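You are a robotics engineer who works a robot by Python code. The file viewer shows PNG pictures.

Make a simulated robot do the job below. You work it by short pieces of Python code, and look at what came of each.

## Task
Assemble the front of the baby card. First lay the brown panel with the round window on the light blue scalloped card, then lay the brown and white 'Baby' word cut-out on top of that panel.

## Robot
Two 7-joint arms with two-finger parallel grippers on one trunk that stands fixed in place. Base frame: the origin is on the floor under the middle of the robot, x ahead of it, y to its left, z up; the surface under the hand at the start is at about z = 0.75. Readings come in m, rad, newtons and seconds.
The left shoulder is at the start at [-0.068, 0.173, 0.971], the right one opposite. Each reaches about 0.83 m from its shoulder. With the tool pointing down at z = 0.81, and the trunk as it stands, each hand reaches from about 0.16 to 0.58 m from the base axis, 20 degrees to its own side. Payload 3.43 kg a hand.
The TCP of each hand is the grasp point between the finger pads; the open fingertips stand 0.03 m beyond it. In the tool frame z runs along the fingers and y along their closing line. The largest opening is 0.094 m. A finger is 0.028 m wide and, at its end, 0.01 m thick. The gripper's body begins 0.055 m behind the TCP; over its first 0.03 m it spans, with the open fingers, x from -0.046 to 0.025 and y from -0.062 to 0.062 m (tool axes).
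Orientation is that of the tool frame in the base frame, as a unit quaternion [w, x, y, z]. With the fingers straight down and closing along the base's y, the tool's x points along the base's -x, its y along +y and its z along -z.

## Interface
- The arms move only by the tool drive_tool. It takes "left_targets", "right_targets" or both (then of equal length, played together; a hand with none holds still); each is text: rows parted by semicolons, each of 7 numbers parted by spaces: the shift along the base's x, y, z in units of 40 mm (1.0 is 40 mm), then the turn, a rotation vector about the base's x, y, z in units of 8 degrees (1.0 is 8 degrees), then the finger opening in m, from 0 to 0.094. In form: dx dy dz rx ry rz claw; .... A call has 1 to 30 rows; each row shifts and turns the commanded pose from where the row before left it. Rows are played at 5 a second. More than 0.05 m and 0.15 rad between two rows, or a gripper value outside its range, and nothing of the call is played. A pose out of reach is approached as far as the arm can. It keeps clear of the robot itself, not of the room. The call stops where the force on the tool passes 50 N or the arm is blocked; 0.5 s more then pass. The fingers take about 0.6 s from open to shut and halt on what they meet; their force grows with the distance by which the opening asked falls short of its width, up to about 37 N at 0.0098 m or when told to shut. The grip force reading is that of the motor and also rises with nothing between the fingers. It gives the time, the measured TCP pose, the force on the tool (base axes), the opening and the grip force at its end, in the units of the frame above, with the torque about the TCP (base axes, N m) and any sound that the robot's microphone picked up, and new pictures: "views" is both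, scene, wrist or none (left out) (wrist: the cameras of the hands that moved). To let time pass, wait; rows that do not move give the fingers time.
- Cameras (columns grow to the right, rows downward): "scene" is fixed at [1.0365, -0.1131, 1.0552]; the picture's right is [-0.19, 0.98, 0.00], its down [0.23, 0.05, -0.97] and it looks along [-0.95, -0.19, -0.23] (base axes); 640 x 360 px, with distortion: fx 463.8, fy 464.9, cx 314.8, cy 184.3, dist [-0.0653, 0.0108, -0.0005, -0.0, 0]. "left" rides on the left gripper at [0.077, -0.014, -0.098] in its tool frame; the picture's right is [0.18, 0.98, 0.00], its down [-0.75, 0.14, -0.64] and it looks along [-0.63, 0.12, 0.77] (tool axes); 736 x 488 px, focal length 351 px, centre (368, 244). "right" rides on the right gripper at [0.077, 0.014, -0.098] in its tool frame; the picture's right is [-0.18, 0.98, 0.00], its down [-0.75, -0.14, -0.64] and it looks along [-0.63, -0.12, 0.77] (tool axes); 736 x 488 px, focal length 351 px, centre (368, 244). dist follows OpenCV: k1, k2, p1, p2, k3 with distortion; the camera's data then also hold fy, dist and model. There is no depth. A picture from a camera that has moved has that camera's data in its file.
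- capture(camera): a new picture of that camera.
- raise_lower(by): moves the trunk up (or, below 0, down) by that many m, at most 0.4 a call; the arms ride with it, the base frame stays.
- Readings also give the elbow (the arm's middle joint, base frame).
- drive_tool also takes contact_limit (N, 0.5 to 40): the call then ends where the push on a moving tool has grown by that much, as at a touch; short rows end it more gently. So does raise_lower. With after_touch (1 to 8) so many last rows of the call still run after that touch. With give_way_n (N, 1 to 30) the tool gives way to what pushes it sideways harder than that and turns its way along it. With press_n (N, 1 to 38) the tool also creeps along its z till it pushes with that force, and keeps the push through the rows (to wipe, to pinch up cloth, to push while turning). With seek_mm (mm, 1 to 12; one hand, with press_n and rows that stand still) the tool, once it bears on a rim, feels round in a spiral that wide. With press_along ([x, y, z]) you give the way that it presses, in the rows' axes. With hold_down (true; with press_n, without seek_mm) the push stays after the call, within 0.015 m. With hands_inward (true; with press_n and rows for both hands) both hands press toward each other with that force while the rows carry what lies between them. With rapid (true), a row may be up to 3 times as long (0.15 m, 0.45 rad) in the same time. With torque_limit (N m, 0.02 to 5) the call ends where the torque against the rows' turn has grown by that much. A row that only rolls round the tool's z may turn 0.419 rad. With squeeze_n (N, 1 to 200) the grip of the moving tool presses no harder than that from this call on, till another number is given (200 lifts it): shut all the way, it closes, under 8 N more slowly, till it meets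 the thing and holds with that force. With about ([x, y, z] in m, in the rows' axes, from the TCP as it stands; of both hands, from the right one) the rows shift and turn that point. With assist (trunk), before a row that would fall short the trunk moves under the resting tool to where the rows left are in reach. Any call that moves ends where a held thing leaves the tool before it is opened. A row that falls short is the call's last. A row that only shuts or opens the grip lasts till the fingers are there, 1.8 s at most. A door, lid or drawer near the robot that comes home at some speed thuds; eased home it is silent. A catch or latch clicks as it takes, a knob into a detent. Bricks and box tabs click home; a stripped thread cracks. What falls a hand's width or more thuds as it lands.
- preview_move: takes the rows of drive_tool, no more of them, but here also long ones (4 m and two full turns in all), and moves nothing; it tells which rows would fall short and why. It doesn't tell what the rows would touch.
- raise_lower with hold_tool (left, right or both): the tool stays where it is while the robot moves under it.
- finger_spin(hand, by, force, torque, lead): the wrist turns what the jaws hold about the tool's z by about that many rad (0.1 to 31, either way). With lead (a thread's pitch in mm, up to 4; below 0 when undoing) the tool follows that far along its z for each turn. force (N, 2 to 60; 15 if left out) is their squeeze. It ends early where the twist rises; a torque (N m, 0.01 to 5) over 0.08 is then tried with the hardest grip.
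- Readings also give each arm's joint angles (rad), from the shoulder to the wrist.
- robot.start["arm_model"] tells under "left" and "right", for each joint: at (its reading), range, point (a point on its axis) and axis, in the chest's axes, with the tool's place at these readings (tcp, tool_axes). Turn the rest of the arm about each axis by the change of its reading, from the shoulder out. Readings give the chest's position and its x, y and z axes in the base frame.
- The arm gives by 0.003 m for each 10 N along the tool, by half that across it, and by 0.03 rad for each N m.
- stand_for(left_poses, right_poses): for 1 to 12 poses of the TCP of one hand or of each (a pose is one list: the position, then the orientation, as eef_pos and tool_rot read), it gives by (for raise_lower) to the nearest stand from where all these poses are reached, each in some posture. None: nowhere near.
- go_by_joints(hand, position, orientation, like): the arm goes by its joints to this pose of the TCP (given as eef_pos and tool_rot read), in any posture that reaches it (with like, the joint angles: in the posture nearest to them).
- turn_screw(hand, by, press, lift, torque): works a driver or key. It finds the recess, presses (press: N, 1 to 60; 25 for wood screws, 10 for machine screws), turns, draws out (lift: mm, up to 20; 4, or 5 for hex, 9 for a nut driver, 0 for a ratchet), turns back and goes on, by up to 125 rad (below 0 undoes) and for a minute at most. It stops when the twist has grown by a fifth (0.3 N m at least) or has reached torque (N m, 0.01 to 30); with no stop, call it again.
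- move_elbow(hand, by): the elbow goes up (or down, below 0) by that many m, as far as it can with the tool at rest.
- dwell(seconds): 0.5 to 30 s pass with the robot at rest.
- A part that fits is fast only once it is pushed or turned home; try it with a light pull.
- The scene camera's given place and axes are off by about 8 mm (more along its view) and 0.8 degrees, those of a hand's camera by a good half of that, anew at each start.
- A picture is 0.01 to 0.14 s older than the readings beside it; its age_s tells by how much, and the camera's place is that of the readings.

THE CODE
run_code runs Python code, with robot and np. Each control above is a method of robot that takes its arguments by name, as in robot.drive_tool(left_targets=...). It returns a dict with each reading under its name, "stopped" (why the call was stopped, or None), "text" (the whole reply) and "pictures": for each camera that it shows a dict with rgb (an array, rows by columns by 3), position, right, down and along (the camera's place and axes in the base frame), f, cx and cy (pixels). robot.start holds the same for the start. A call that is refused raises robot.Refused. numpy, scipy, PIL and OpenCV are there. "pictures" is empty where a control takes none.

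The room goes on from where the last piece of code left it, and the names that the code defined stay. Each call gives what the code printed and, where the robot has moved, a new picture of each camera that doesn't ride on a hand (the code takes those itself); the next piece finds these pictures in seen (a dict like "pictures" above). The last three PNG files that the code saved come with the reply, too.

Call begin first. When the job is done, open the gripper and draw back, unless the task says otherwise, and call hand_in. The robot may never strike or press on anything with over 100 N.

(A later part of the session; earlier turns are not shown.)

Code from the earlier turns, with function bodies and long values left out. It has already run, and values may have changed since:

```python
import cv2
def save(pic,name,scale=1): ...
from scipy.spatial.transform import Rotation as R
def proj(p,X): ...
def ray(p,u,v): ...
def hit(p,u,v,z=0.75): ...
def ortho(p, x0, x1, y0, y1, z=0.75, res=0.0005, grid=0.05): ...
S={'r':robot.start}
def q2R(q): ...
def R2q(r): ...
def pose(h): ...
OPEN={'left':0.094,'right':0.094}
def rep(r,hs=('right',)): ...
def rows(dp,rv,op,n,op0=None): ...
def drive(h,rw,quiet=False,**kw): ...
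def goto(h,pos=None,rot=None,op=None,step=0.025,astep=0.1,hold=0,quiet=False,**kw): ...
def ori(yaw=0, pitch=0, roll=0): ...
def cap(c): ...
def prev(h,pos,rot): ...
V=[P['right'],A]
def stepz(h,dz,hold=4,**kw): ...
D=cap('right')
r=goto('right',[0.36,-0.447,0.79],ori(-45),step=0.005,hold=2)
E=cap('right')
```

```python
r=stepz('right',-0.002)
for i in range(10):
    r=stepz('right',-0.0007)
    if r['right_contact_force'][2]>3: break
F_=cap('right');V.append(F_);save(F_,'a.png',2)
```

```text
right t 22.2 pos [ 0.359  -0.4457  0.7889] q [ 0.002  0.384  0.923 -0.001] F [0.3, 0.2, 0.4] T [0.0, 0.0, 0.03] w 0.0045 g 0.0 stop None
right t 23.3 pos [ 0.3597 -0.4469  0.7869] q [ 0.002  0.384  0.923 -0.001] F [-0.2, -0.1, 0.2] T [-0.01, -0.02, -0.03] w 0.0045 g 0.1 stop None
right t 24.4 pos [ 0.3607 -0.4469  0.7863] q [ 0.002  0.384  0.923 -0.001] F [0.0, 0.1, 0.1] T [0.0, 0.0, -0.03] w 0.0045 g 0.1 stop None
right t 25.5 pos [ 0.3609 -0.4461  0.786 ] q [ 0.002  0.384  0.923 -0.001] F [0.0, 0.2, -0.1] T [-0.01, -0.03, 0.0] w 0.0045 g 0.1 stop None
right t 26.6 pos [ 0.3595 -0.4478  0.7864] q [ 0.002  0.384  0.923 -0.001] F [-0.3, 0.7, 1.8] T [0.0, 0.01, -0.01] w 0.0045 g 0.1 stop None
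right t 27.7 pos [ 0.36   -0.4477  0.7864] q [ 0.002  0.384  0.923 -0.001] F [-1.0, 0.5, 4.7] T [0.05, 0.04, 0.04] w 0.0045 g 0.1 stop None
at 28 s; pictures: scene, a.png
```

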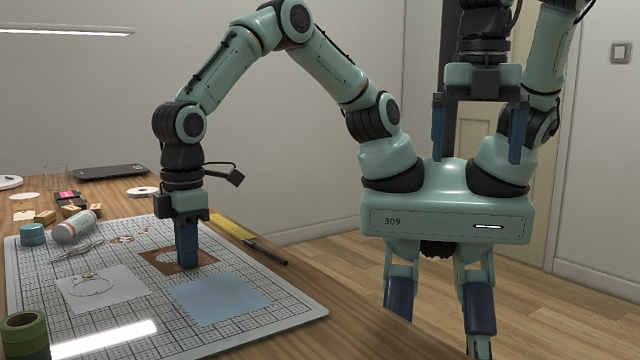

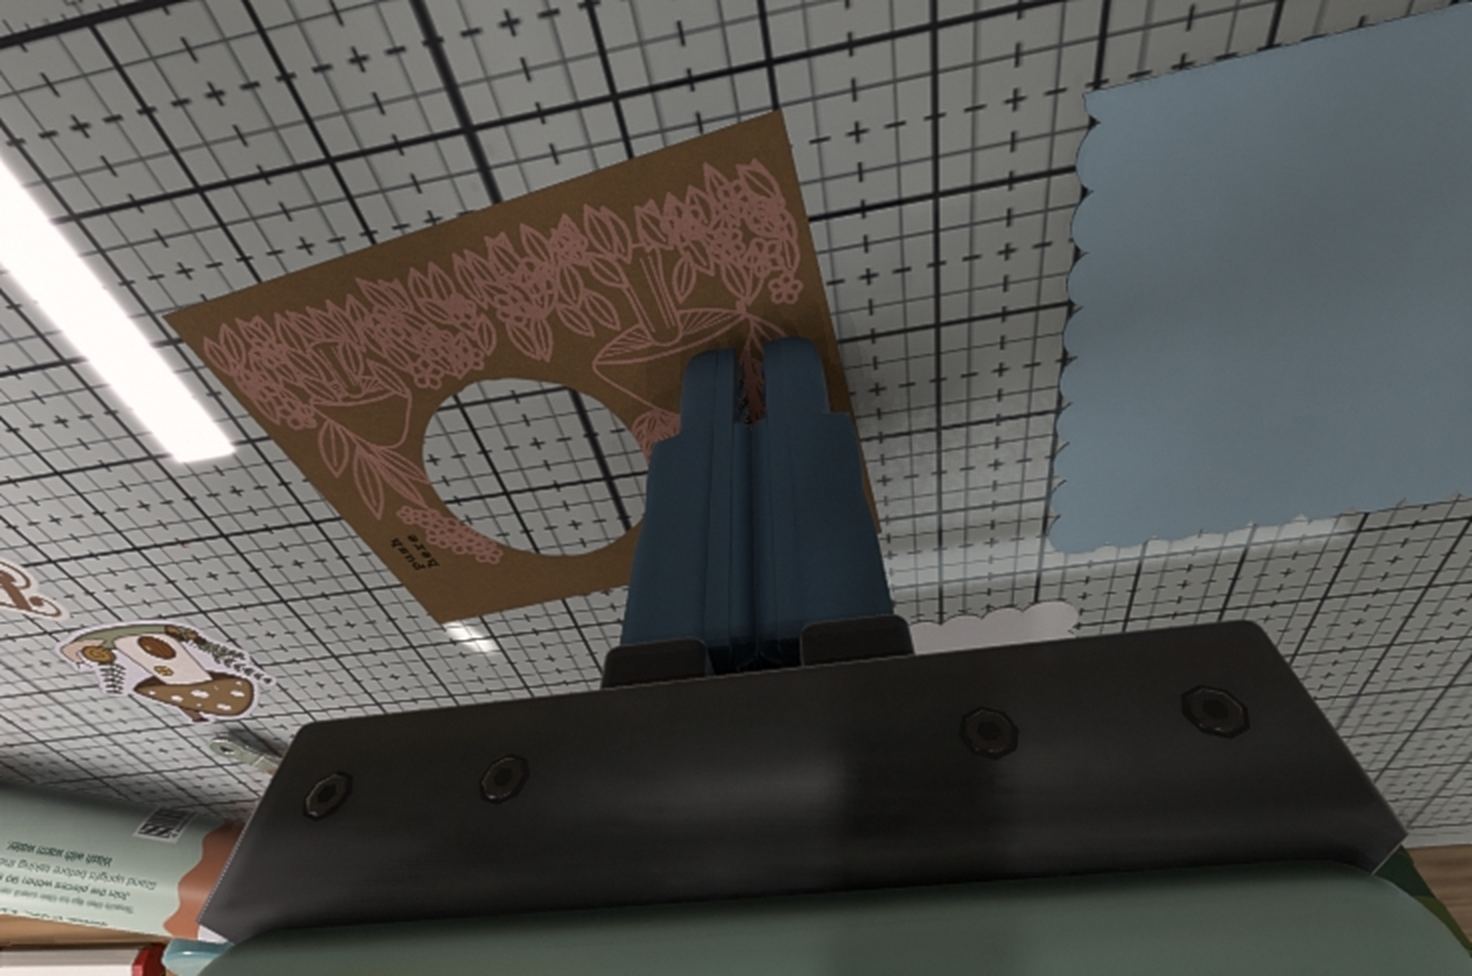

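```python
r=goto('right',[0.36,-0.4477,0.82],ori(-45),step=0.01)
for pos,o in [([0.40,-0.42,0.87],ori(-45,-20)),([0.45,-0.36,0.85],ori(-45,-15)),([0.38,-0.45,0.86],ori(10,-15)),([0.33,-0.50,0.86],ori(-100,-15))]:
    r=goto('right',pos,o,op=0.094,hold=3)
    V.append(cap('right'))
save(V[-4],'a.png',1.5);save(V[-3],'b.png',1.5);save(V[-1],'c.png',1.5)
```

```text
right t 29.0 pos [ 0.3596 -0.4476  0.8189] q [ 0.001  0.384  0.923 -0.001] F [-0.3, -0.1, -0.5] T [-0.01, -0.01, -0.01] w 0.0045 g 0.0 stop None
right t 30.4 pos [ 0.4016 -0.4186  0.8679] q [ 0.16   0.378  0.91  -0.062] F [-0.1, 0.7, -0.4] T [0.0, 0.02, 0.0] w 0.094 g 0.0 stop None
right t 31.9 pos [ 0.4508 -0.3594  0.8517] q [ 0.119  0.38   0.916 -0.054] F [0.6, 0.1, -1.0] T [0.01, 0.03, -0.01] w 0.094 g 0.0 stop None
right t 34.6 pos [ 0.3777 -0.452   0.8597] q [ 0.129 -0.087  0.988  0.011] F [1.1, -0.2, 0.2] T [0.03, 0.01, -0.02] w 0.094 g 0.1 stop None
right t 39.3 pos [ 0.3314 -0.4993  0.8603] q [ 0.085  0.758  0.639 -0.1  ] F [0.3, -0.6, -0.8] T [0.04, 0.01, -0.02] w 0.094 g 0.1 stop None
at 39 s; pictures: scene, a.png, b.png, c.png
```

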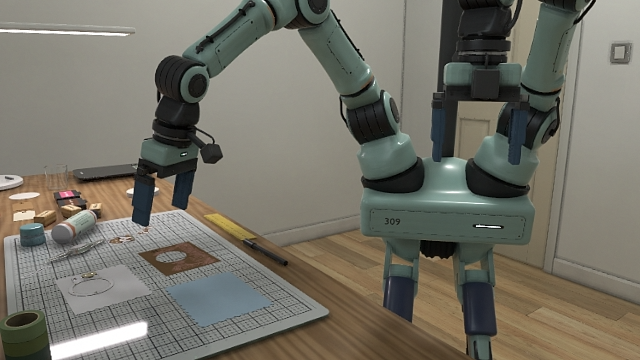

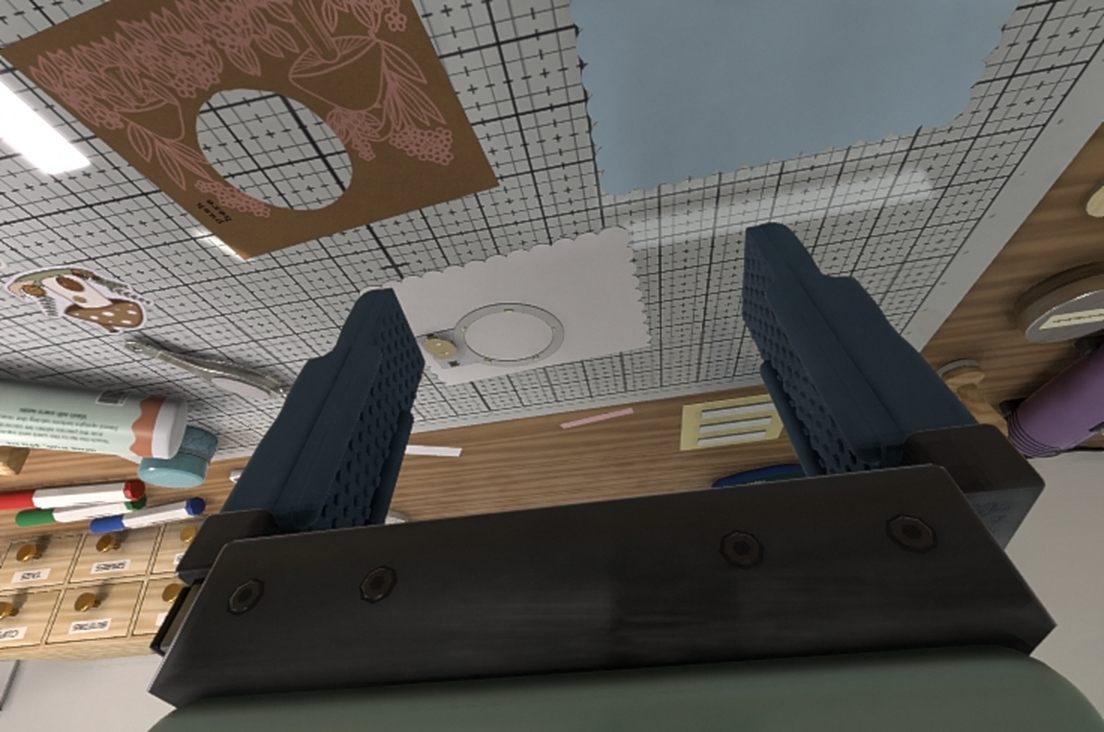

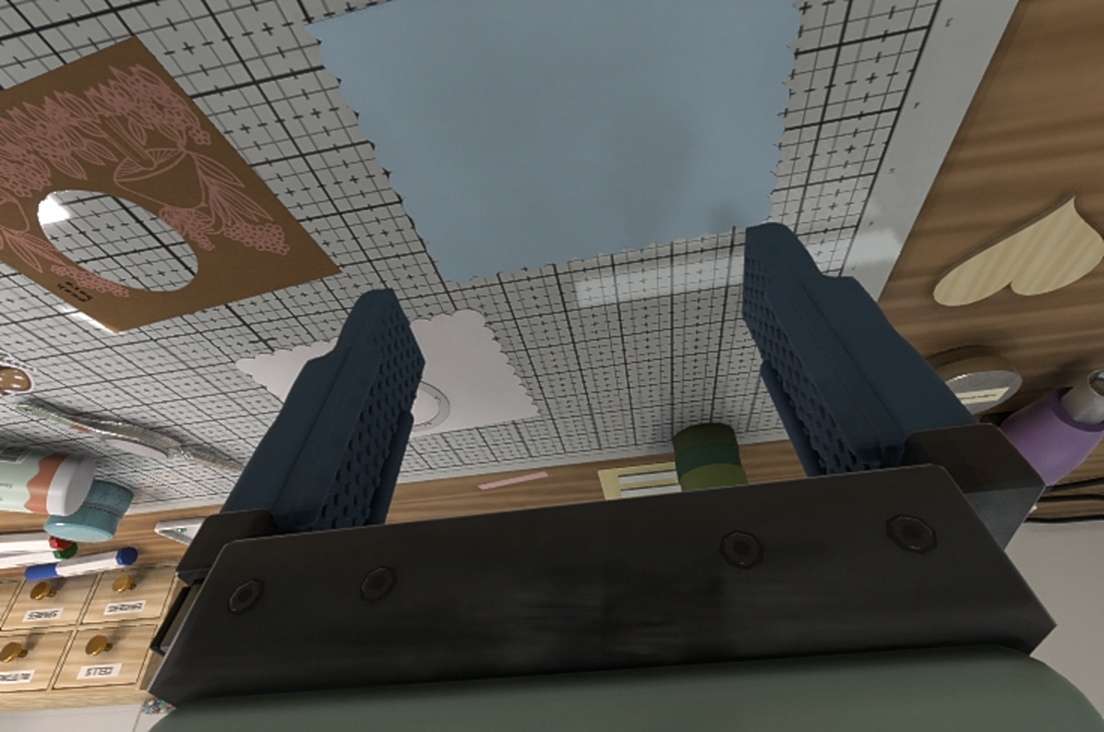

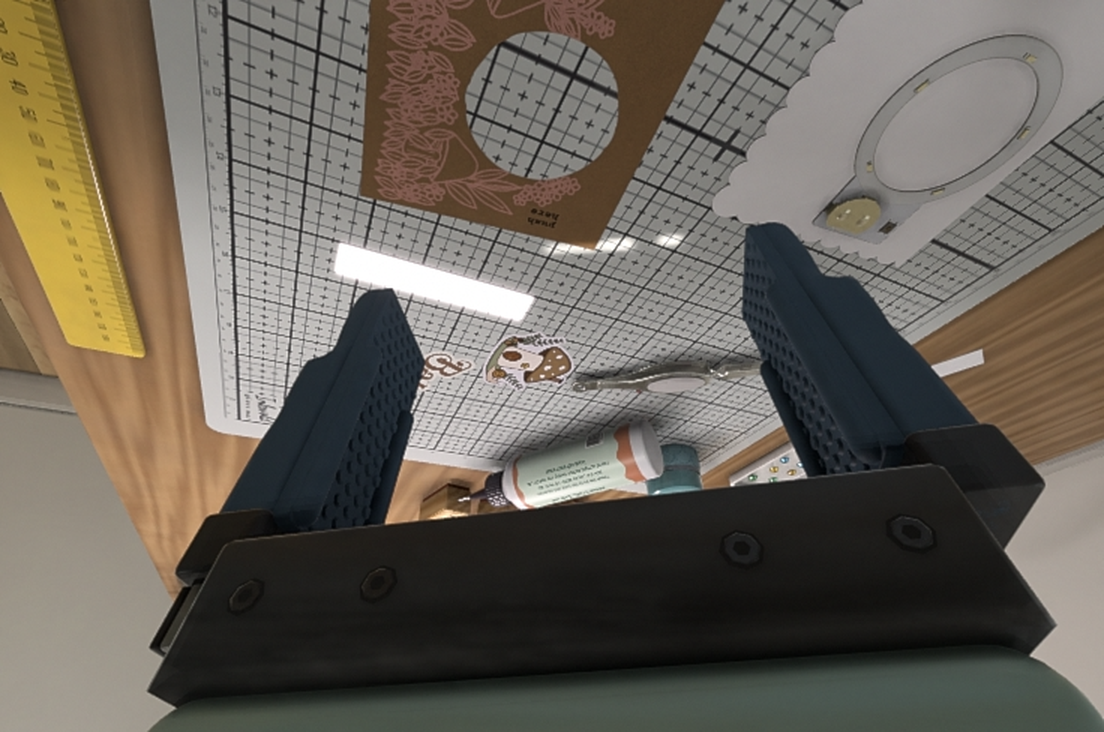

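```python
for pos,o in [([0.33,-0.49,0.86],ori(-45,15)),([0.44,-0.34,0.86],ori(-45,10)),([0.38,-0.40,0.90],ori(-45,10)),([0.22,-0.60,0.83],ori(-45,15))]:
    r=goto('right',pos,o,op=0.094,hold=3)
    V.append(cap('right'))
save(V[-4],'a.png',1.5);save(V[-3],'b.png',1.5);save(V[-1],'c.png',1.5)
```

```text
right t 42.2 pos [ 0.3297 -0.4915  0.8595] q [-0.121  0.38   0.915  0.051] F [-0.4, 0.9, 0.8] T [-0.05, 0.0, -0.02] w 0.094 g 0.1 stop None
right t 44.7 pos [ 0.4411 -0.3413  0.8615] q [-0.078  0.38   0.921  0.033] F [-0.7, 0.3, 0.2] T [0.01, 0.0, 0.0] w 0.094 g 0.1 stop None
right t 46.2 pos [ 0.379  -0.3977  0.9   ] q [-0.08   0.383  0.92   0.034] F [-0.5, 0.3, -0.4] T [0.02, 0.05, 0.0] w 0.094 g 0.0 stop None
right t 49.2 pos [ 0.2188 -0.6018  0.8293] q [-0.123  0.381  0.915  0.047] F [-0.6, -0.7, -1.0] T [0.02, 0.01, -0.01] w 0.094 g 0.0 stop None
at 49 s; pictures: scene, a.png, b.png, c.png
```

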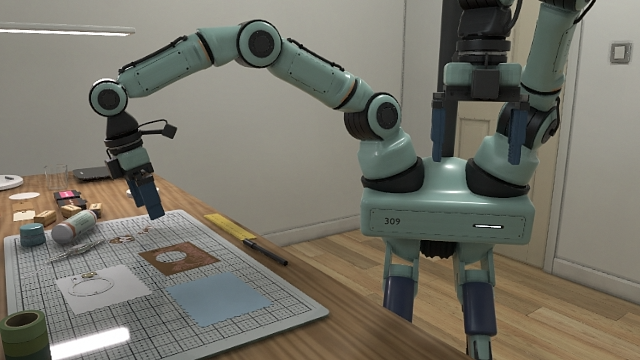

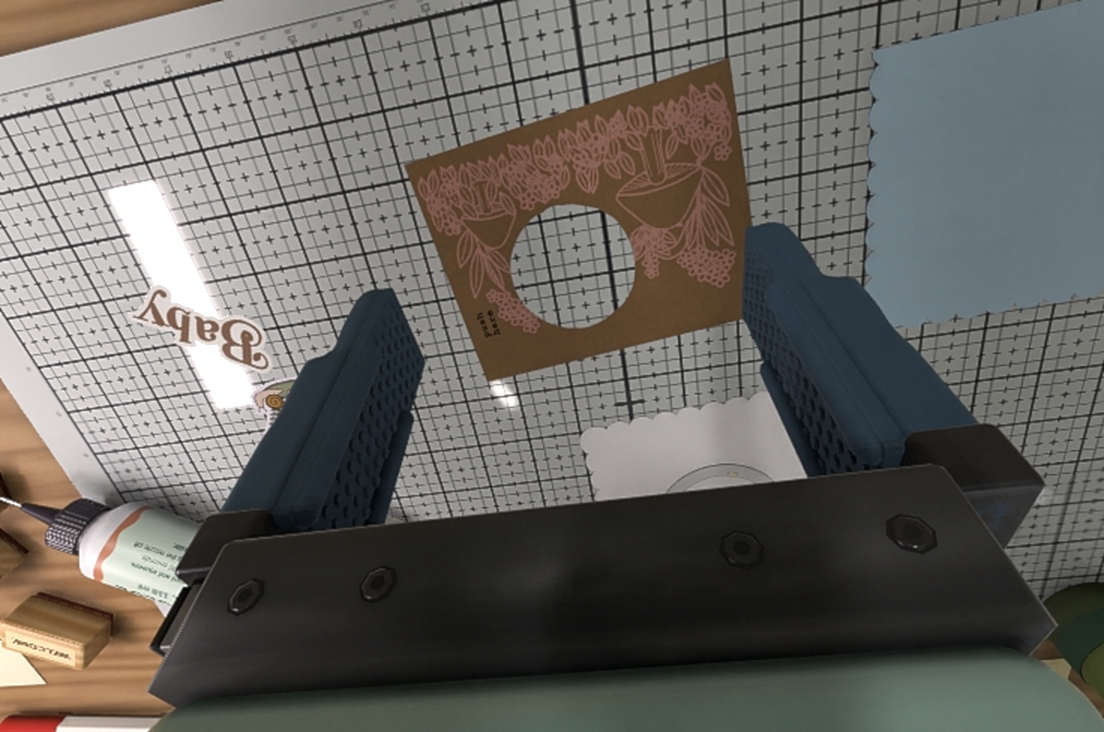

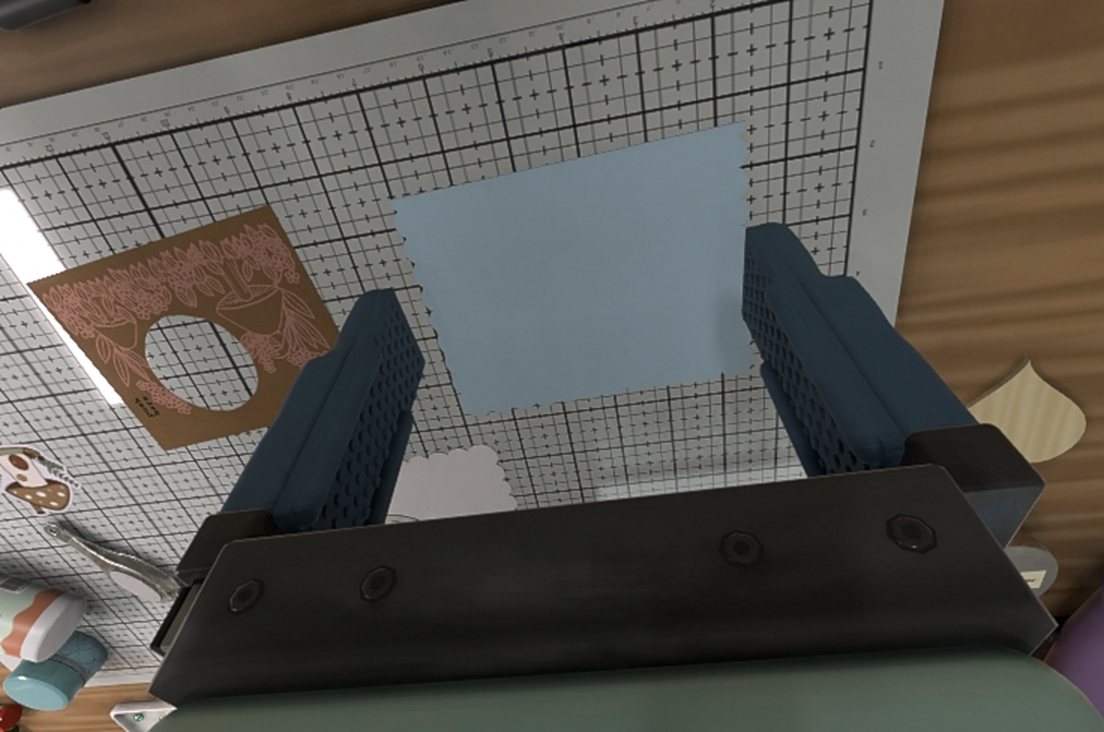

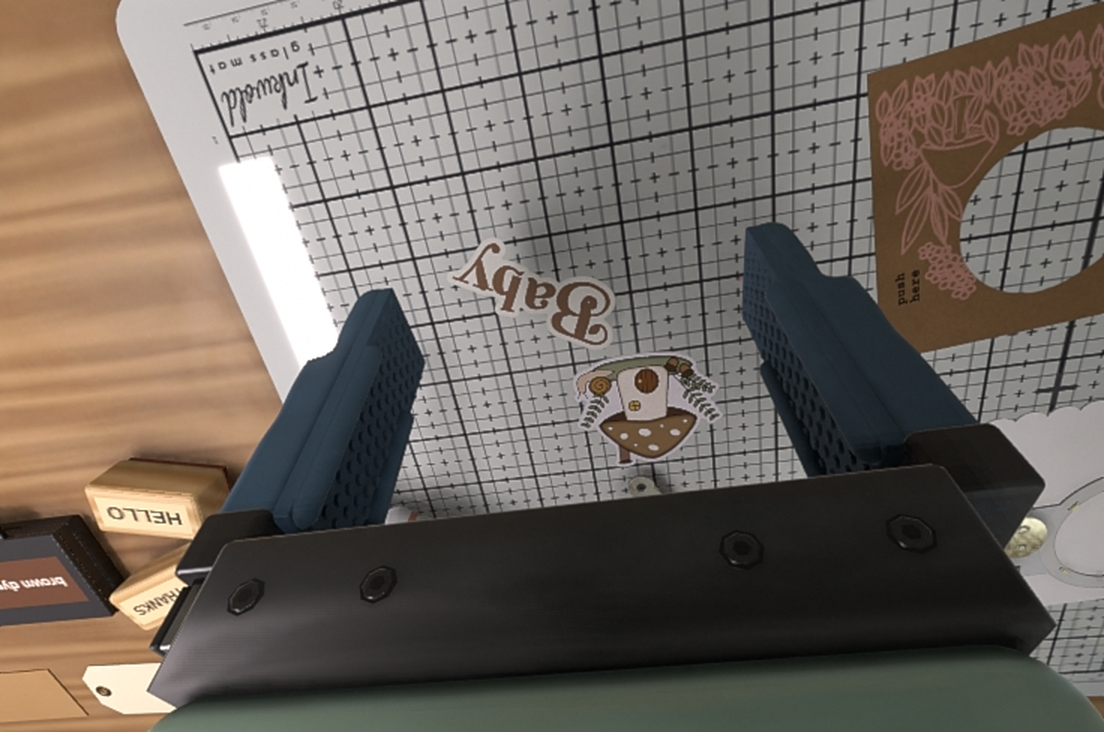

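```python
from scipy.optimize import least_squares
ZM=0.7556
def corr(p,c):
    M=np.stack([p['right'],p['down'],p['along']],1)
    u,_,vt=np.linalg.svd(M);M=u@vt
    q=dict(p);q['position']=p['position']+M@c[:3]
    M2=M@R.from_rotvec(c[3:6]).as_matrix()
    q['right'],q['down'],q['along']=M2.T
    if len(c)>6: q['f']=p['f']*(1+c[6])
    return q
def hitv(p,uv,z):
    d=p['along']+((uv[:,:1]-p['cx'])/p['f'])*p['right']+((uv[:,1:]-p['cy'])/p['f'])*p['down']
    return p['position']+d*((z-p['position'][2])/d[:,2:])
sift=cv2.SIFT_create(6000)
x0,x1,y0,y1,res=0.1,0.62,-0.75,-0.2,0.0004
def feats(p):
    im=cv2.cvtColor(ortho(p,x0,x1,y0,y1,ZM,res,0),cv2.COLOR_RGB2GRAY)
    im=cv2.createCLAHE(2,(8,8)).apply(im)
    k,d=sift.detectAndCompute(im,None)
    pts=np.array([q.pt for q in k]);X=np.stack([x1-pts[:,1]*res,y1-pts[:,0]*res,np.full(len(pts),ZM)],1)
    uv=proj(p,X)
    ok=(uv[:,0]>5)&(uv[:,0]<730)&(uv[:,1]>5)&(uv[:,1]<310)
    return X[ok],uv[ok],d[ok]
FE=[feats(p) for p in V]
bf=cv2.BFMatcher()
MT=[]
for i in range(len(V)):
    for j in range(i+1,len(V)):
        m=bf.knnMatch(FE[i][2],FE[j][2],k=2)
        g=np.array([(a.queryIdx,a.trainIdx) for a,b in m if a.distance<0.7*b.distance])
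        if len(g)<8: continue
        dd=np.linalg.norm(FE[i][0][g[:,0]]-FE[j][0][g[:,1]],axis=1);g=g[dd<0.015]
        if len(g)<12: continue
        H,inl=cv2.estimateAffine2D(FE[i][0][g[:,0],:2]*1000,FE[j][0][g[:,1],:2]*1000,ransacReprojThreshold=0.8)
        g=g[inl[:,0]>0]
        if len(g)<12: continue
        g=g[np.random.permutation(len(g))[:40]]
        MT.append((i,j,FE[i][1][g[:,0]],FE[j][1][g[:,1]]))
print(len(MT),[(a,b,len(c)) for a,b,c,d in MT])
def resid(c,z=ZM):
    Q=[corr(p,c) for p in V]
    return np.concatenate([(hitv(Q[i],a,z)-hitv(Q[j],b,z))[:,:2].ravel() for i,j,a,b in MT])*1000
print('rms0',np.sqrt(np.mean(resid(np.zeros(6))**2)))
s=least_squares(resid,np.zeros(6),loss='soft_l1',x_scale=0.001);print(s.x,np.sqrt(np.mean(s.fun**2)));CAL=s.x
s=least_squares(lambda c:resid(c[:6],c[6]),np.r_[np.zeros(6),ZM],loss='soft_l1',x_scale=0.001);print(s.x,np.sqrt(np.mean(s.fun**2)))
s=least_squares(lambda c:resid(c[:7],c[7]),np.r_[np.zeros(7),ZM],loss='soft_l1',x_scale=0.001);print(s.x,np.sqrt(np.mean(s.fun**2)))
```

```text
102 [(0, 1, 40), (0, 2, 40), (0, 3, 40), (0, 4, 40), (0, 5, 40), (0, 6, 40), (0, 7, 40), (0, 8, 40), (0, 9, 40), (0, 10, 40), (0, 11, 40), (0, 12, 40), (0, 13, 40), (0, 14, 40), (1, 2, 40), (1, 3, 40), (1, 4, 40), (1, 5, 40), (1, 6, 40), (1, 7, 40), (1, 8, 39), (1, 9, 31), (1, 10, 40), (1, 11, 40), (1, 12, 40), (1, 13, 40), (1, 14, 40), (2, 3, 40), (2, 4, 40), (2, 5, 40), (2, 6, 40), (2, 7, 40), (2, 8, 40), (2, 9, 40), (2, 10, 40), (2, 11, 40), (2, 12, 40), (2, 13, 40), (2, 14, 40), (3, 4, 40), (3, 5, 17), (3, 7, 29), (3, 9, 19), (3, 10, 40), (3, 11, 40), (3, 13, 40), (3, 14, 40), (4, 5, 40), (4, 6, 40), (4, 7, 40), (4, 8, 40), (4, 9, 14), (4, 10, 40), (4, 11, 40), (4, 12, 40), (4, 13, 40), (4, 14, 40), (5, 6, 40), (5, 7, 40), (5, 8, 40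), (5, 9, 40), (5, 10, 40), (5, 11, 40), (5, 12, 40), (5, 13, 40), (5, 14, 40), (6, 7, 40), (6, 8, 40), (6, 9, 40), (6, 10, 40), (6, 11, 40), (6, 12, 40), (6, 13, 40), (6, 14, 40), (7, 8, 40), (7, 9, 40), (7, 10, 40), (7, 11, 40), (7, 12, 40), (7, 13, 40), (7, 14, 40), (8, 9, 40), (8, 10, 40), (8, 11, 40), (8, 12, 40), (8, 13, 40), (8, 14, 34), (9, 10, 40), (9, 11, 40), (9, 12, 26), (9, 13, 40), (9, 14, 26), (10, 11, 40), (10, 12, 40), (10, 13, 40), (10, 14, 40), (11, 12, 40), (11, 13, 40), (11, 14, 40), (12, 13, 40), (12, 14, 40), (13, 14, 40)]
rms0 3.398900187076085
[-0.00407846 -0.00478949 -0.00063416 -0.00392563 -0.00642121  0.00231437] 1.1103223728499108
[-4.14618062e-03 -5.28078590e-03 -2.86801047e-04 -4.19734562e-03
 -6.45379622e-03  2.64909134e-03  7.54998975e-01] 1.104941404211535
[-0.00386858 -0.00531691 -0.00154137 -0.00380198 -0.00752719  0.00259719
  0.00678958  0.75488362] 1.0922650203314987
at 49 s; pictures: none, as the robot has not moved
```

```python
nV=len(V)
def resid2(x):
    c=x[:6];e=x[6:].reshape(nV,6)
    Q=[corr(corr(p,c),e[i]) for i,p in enumerate(V)]
    a=np.concatenate([(hitv(Q[i],a,ZM)-hitv(Q[j],b,ZM))[:,:2].ravel() for i,j,a,b in MT])*1000/0.5
    return np.r_[a,(e/np.array([.0007]*3+[.003]*3)).ravel()]
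s=least_squares(resid2,np.r_[CAL,np.zeros(nV*6)],loss='soft_l1',x_scale=0.001,max_nfev=25)
print(s.x[:6],np.sqrt(np.mean((s.fun[:-nV*6]*0.5)**2)))
print(np.round(s.x[6:].reshape(nV,6)*1000,1))
CAL2=s.x[:6];EV=s.x[6:].reshape(nV,6)
VC=[corr(corr(p,CAL2),EV[i]) for i,p in enumerate(V)]
save(ortho(VC[11],0.25,0.44,-0.58,-0.38,ZM+0.0005,0.0002,0.02),'a.png')
save(ortho(VC[12],0.37,0.57,-0.46,-0.26,ZM+0.0005,0.0002,0.02),'b.png')
save(ortho(VC[14],0.16,0.32,-0.69,-0.55,ZM+0.0005,0.00015,0.02),'c.png')
```

```text
[-0.00398854 -0.00396979  0.0001045   0.00186132 -0.00535527  0.00121074] 0.2081629759391043
[[ 0.9  0.4  0.2 -2.3 -0.5  0.9]
 [ 0.5 -0.3  0.8 -2.4 -0.1 -1. ]
 [-0.2  0.9  0.8  2.7 -2.5  0.3]
 [ 0.4  0.  -0.9  2.4  1.4 -1.7]
 [ 1.  -0.3  0.1  0.2 -0.2  0.2]
 [ 0.5 -0.3  0.7 -1.1 -0.3 -1.6]
 [-0.4 -0.1 -1.   0.8 -1.1 -0.2]
 [-1.4 -0.2  0.1  1.2 -0.6  1.1]
 [-0.6 -0.3 -1.2  0.3 -0.   0.3]
 [-0.2 -0.1 -0.3 -3.8 -1.1 -0.3]
 [ 0.5  1.1 -0.9  1.4  1.2  1.1]
 [-2.3 -0.3  0.3 -0.2  0.4 -0.6]
 [-0.2  0.9  0.5  0.9  0.9  0.9]
 [-1.3  0.4 -0.6  1.   1.5  0.3]
 [ 1.4 -1.5  0.4 -3.2  0.5  0.1]]
at 49 s; pictures: a.png, b.png, c.png
```

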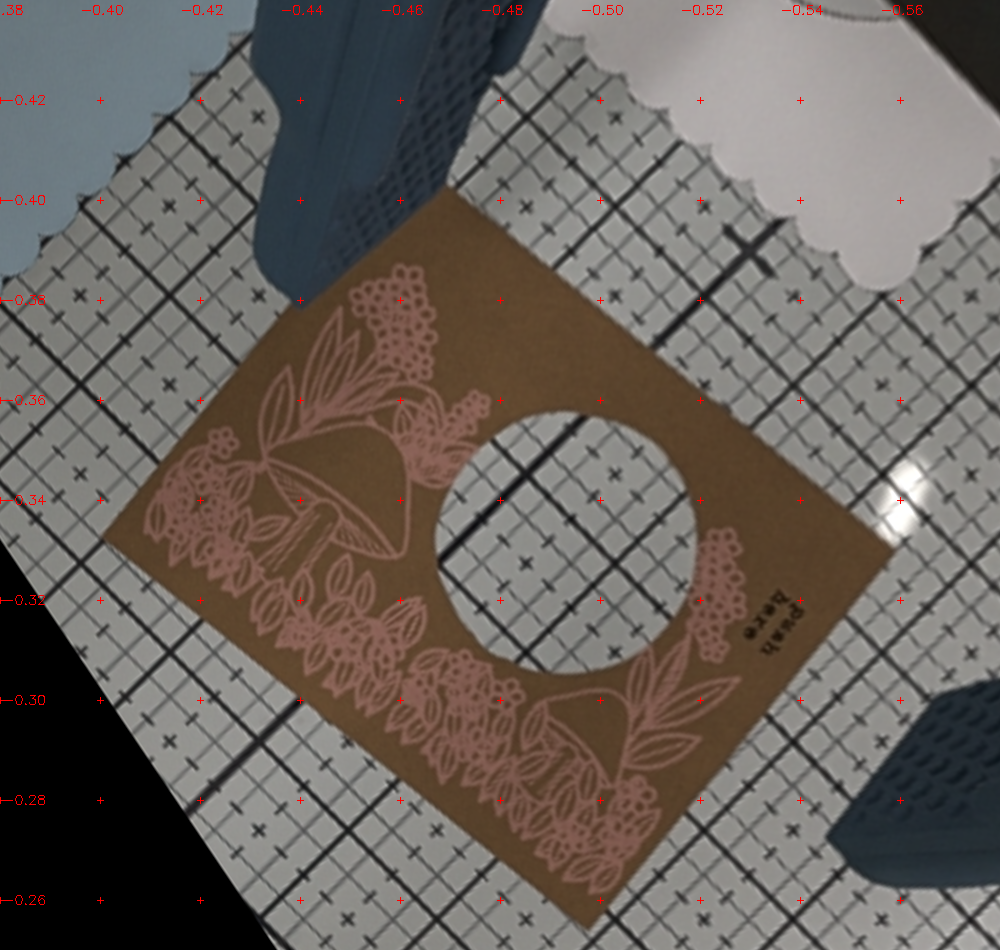

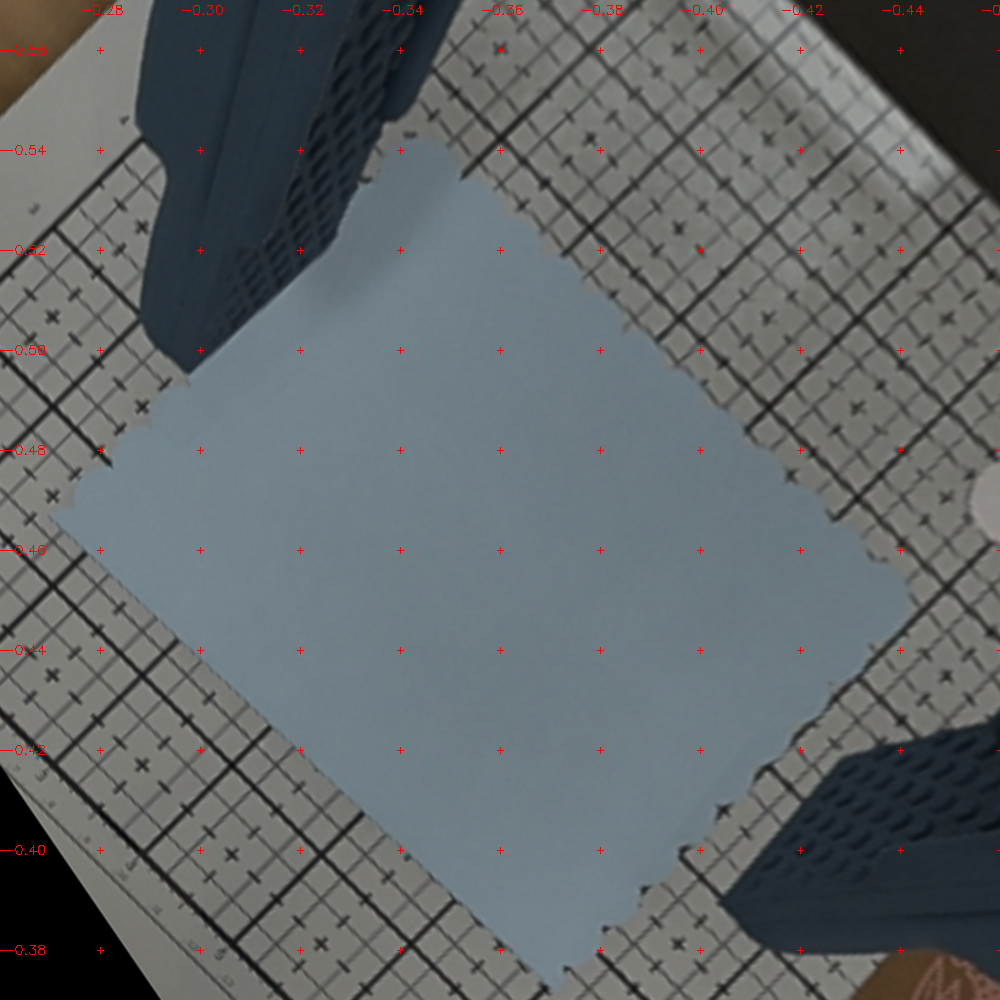

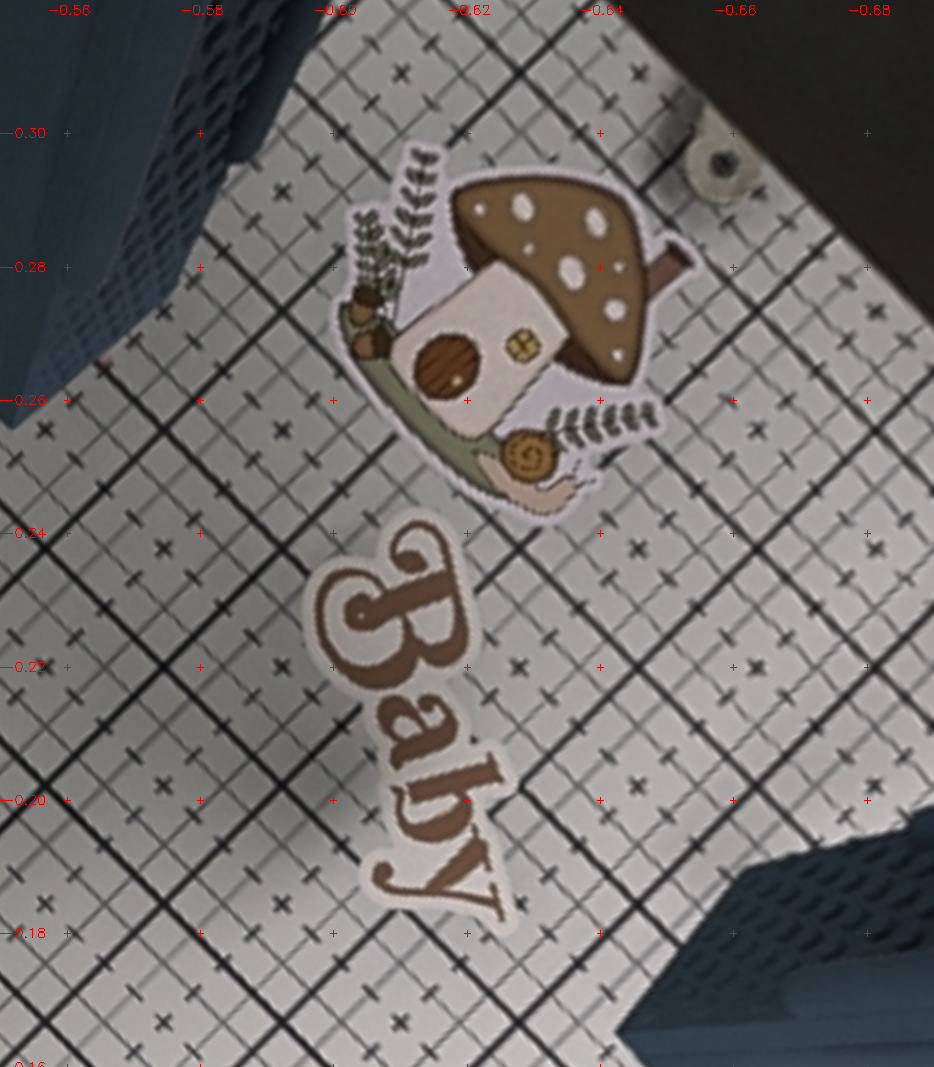

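```python
def capc():
    p=cap('right');q=corr(p,CAL2);q['pose']=pose('right');q['w']=S['r']['right_gripper_width'];return q
def tips(p,scale=4,box=(220,120,540,300),hw=0.014):
    pos,Rr=p['pose'];w=p['w']
    im=cv2.resize(p['rgb'][box[1]:box[3],box[0]:box[2]],None,fx=scale,fy=scale,interpolation=cv2.INTER_CUBIC)
    for s_ in (-1,1):
        pts=np.array([[hw,s_*w/2,0.03],[-hw,s_*w/2,0.03],[-hw,s_*(w/2+0.01),0.03],[hw,s_*(w/2+0.01),0.03]])
        uv=(proj(p,pos+Rr.apply(pts))-np.array(box[:2])+0.5)*scale-0.5
        cv2.polylines(im,[np.round(uv).astype(np.int32)],True,(255,255,0),1)
    return im
def crop(p,box=(220,120,540,300),scale=4):
    return cv2.resize(p['rgb'][box[1]:box[3],box[0]:box[2]],None,fx=scale,fy=scale,interpolation=cv2.INTER_CUBIC)
WC=np.array([0.3314,-0.4932]);yawP=-44.4
nl=np.array([np.cos(np.radians(yawP+90)),np.sin(np.radians(yawP+90))])
Acor=np.array([0.3322,-0.4006])
dl=(Acor-WC)@nl;print('left edge dist',dl)
G=WC+nl*(dl+0.0222)/2;print(G,dl-0.0222)
r=goto('right',[0.25,-0.56,0.84],ori(yawP),op=0.06)
r=goto('right',[G[0],G[1],0.81],ori(yawP),op=0.06,hold=2)
r=goto('right',[G[0],G[1],0.793],ori(yawP),op=0.06,step=0.006,hold=3)
p=capc();save(p,'a.png',2);save(tips(p),'b.png');save(ortho(p,0.25,0.44,-0.58,-0.38,ZM+0.0005,0.0002,0.02),'c.png')
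```

```text
left edge dist 0.06671990080640831
[ 0.362507   -0.46143458] 0.044519900806408316
right t 50.4 pos [ 0.25   -0.5597  0.8407] q [0.001 0.376 0.927 0.   ] F [0.2, -0.2, 0.5] T [0.05, 0.0, -0.04] w 0.0599 g 0.1 stop None
right t 52.2 pos [ 0.3591 -0.4622  0.8082] q [0.    0.377 0.926 0.   ] F [-0.2, -0.6, 0.5] T [0.0, -0.01, -0.01] w 0.0599 g 0.1 stop None
right t 53.5 pos [ 0.3665 -0.4605  0.7944] q [0.    0.377 0.926 0.001] F [0.6, 0.0, 0.0] T [-0.01, 0.01, 0.02] w 0.0599 g 0.0 stop None
at 54 s; pictures: scene, a.png, b.png, c.png
```

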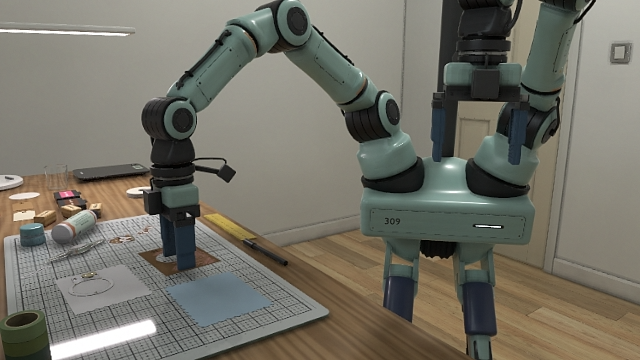

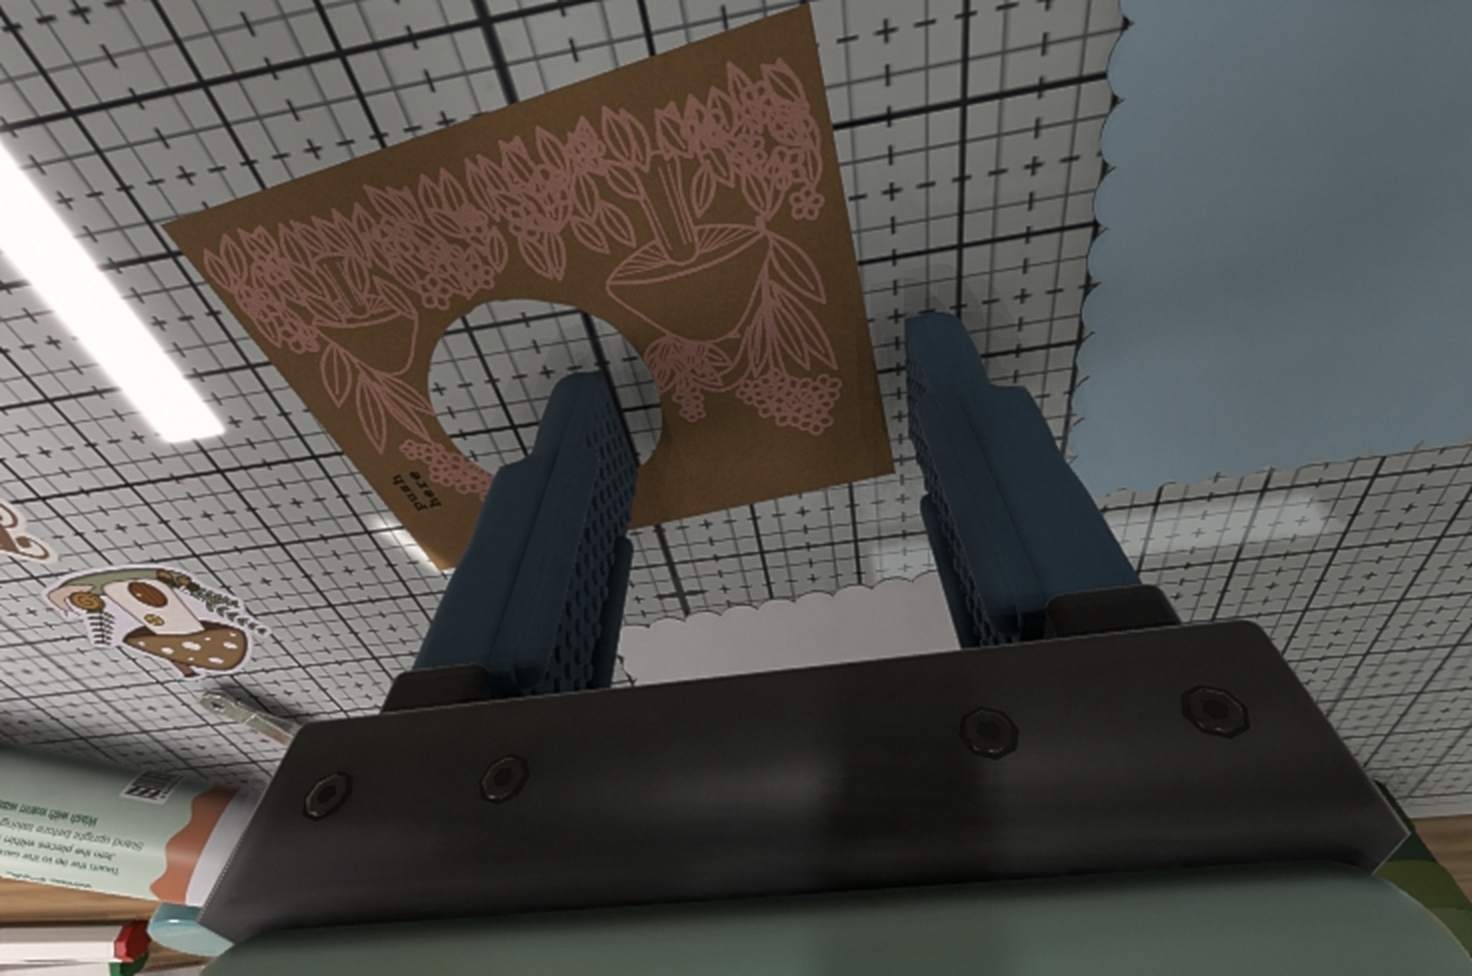

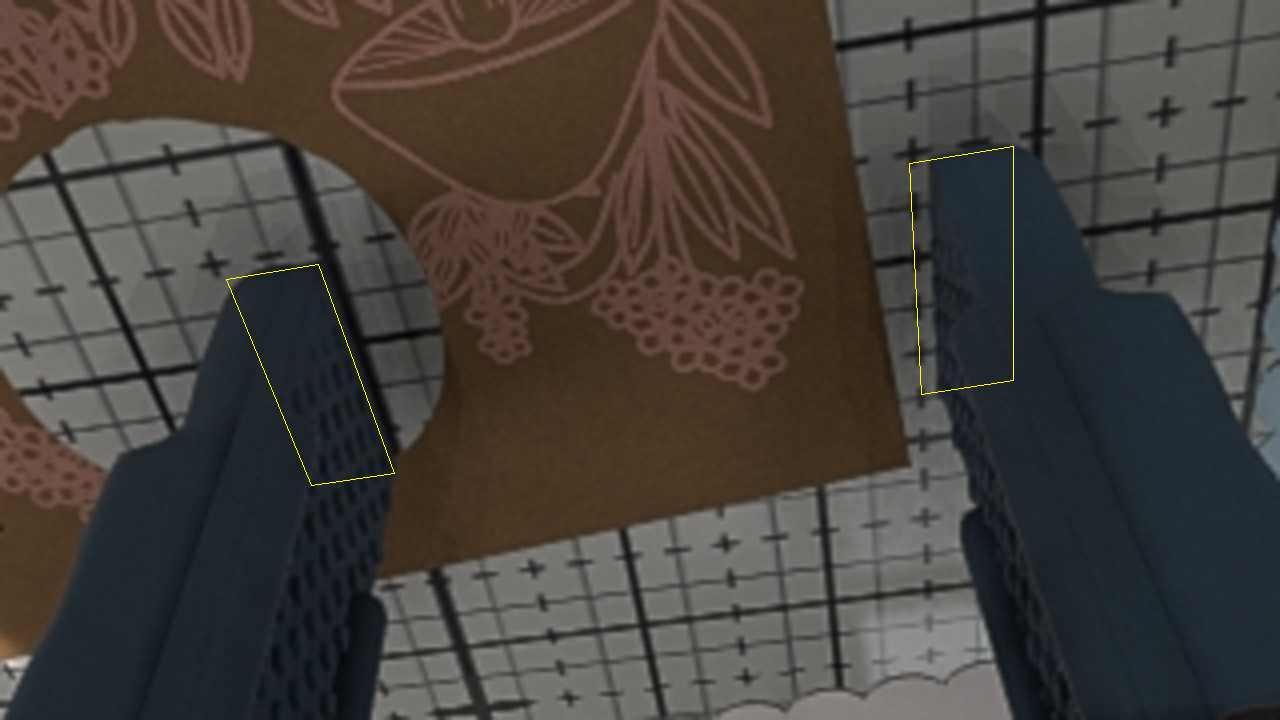

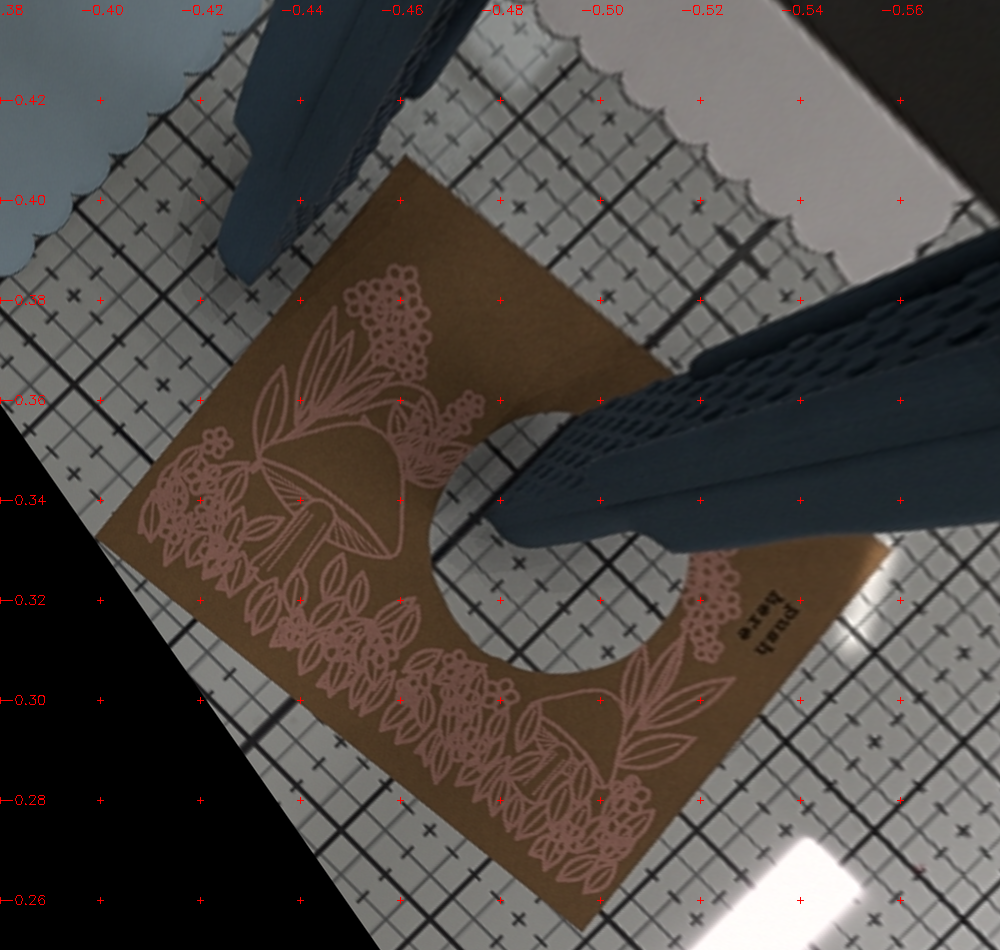

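```python
CAL3=CAL2.copy();CAL3[0]-=0.0017
def capc():
    p=cap('right');q=corr(p,CAL3);q['pose']=pose('right');q['w']=S['r']['right_gripper_width'];return q
def unit(a): return np.array([np.cos(np.radians(a)),np.sin(np.radians(a))])
yawP=-39.0;nl=unit(yawP+90)
WC=np.array([0.3302,-0.4932])
G=WC+nl*(0.0728+0.0222)/2;print(G)
r=goto('right',[G[0],G[1],0.792],ori(yawP),op=0.064,step=0.003,astep=0.03,hold=4)
def tortho(p,z,half=0.1,res=0.0002,c=(0,0),hw=0.014):
    # top view in the tool's horizontal axes: up = -tool x, left = tool y
    pos,Rr=p['pose'];f=-Rr.apply([1,0,0]);f[2]=0;f/=np.linalg.norm(f);l=np.array([-f[1],f[0],0])
    tip=pos+Rr.apply([0,0,0.03])
    a=np.arange(half,-half,-res);A_,B_=np.meshgrid(a+c[0],a+c[1],indexing='ij')
    X=np.array([tip[0],tip[1],z])+A_[...,None]*f+B_[...,None]*l
    uv=proj(p,X).astype(np.float32)
    im=np.ascontiguousarray(cv2.remap(p['rgb'],uv[...,0],uv[...,1],cv2.INTER_CUBIC))
    def px(a_,b_): return (int(round((half+c[1]-b_)/res)),int(round((half+c[0]-a_)/res)))
    w=p['w']
    for s_ in (-1,1): cv2.rectangle(im,px(hw,s_*w/2),px(-hw,s_*(w/2+0.01)),(255,255,0),1)
    for a_ in np.arange(-0.1,0.101,0.02):
        for b_ in np.arange(-0.1,0.101,0.02): cv2.drawMarker(im,px(a_,b_),(255,0,0),cv2.MARKER_CROSS,7,1)
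    return im
p=capc();save(tips(p),'b.png');save(tortho(p,ZM+0.0005),'c.png')
```

```text
[ 0.36009272 -0.45628557]
right t 55.2 pos [ 0.3604 -0.4578  0.7913] q [-0.003  0.335  0.942 -0.002] F [-1.0, -0.1, -0.1] T [0.01, 0.01, 0.01] w 0.0639 g 0.0 stop None
at 55 s; pictures: scene, b.png, c.png
```

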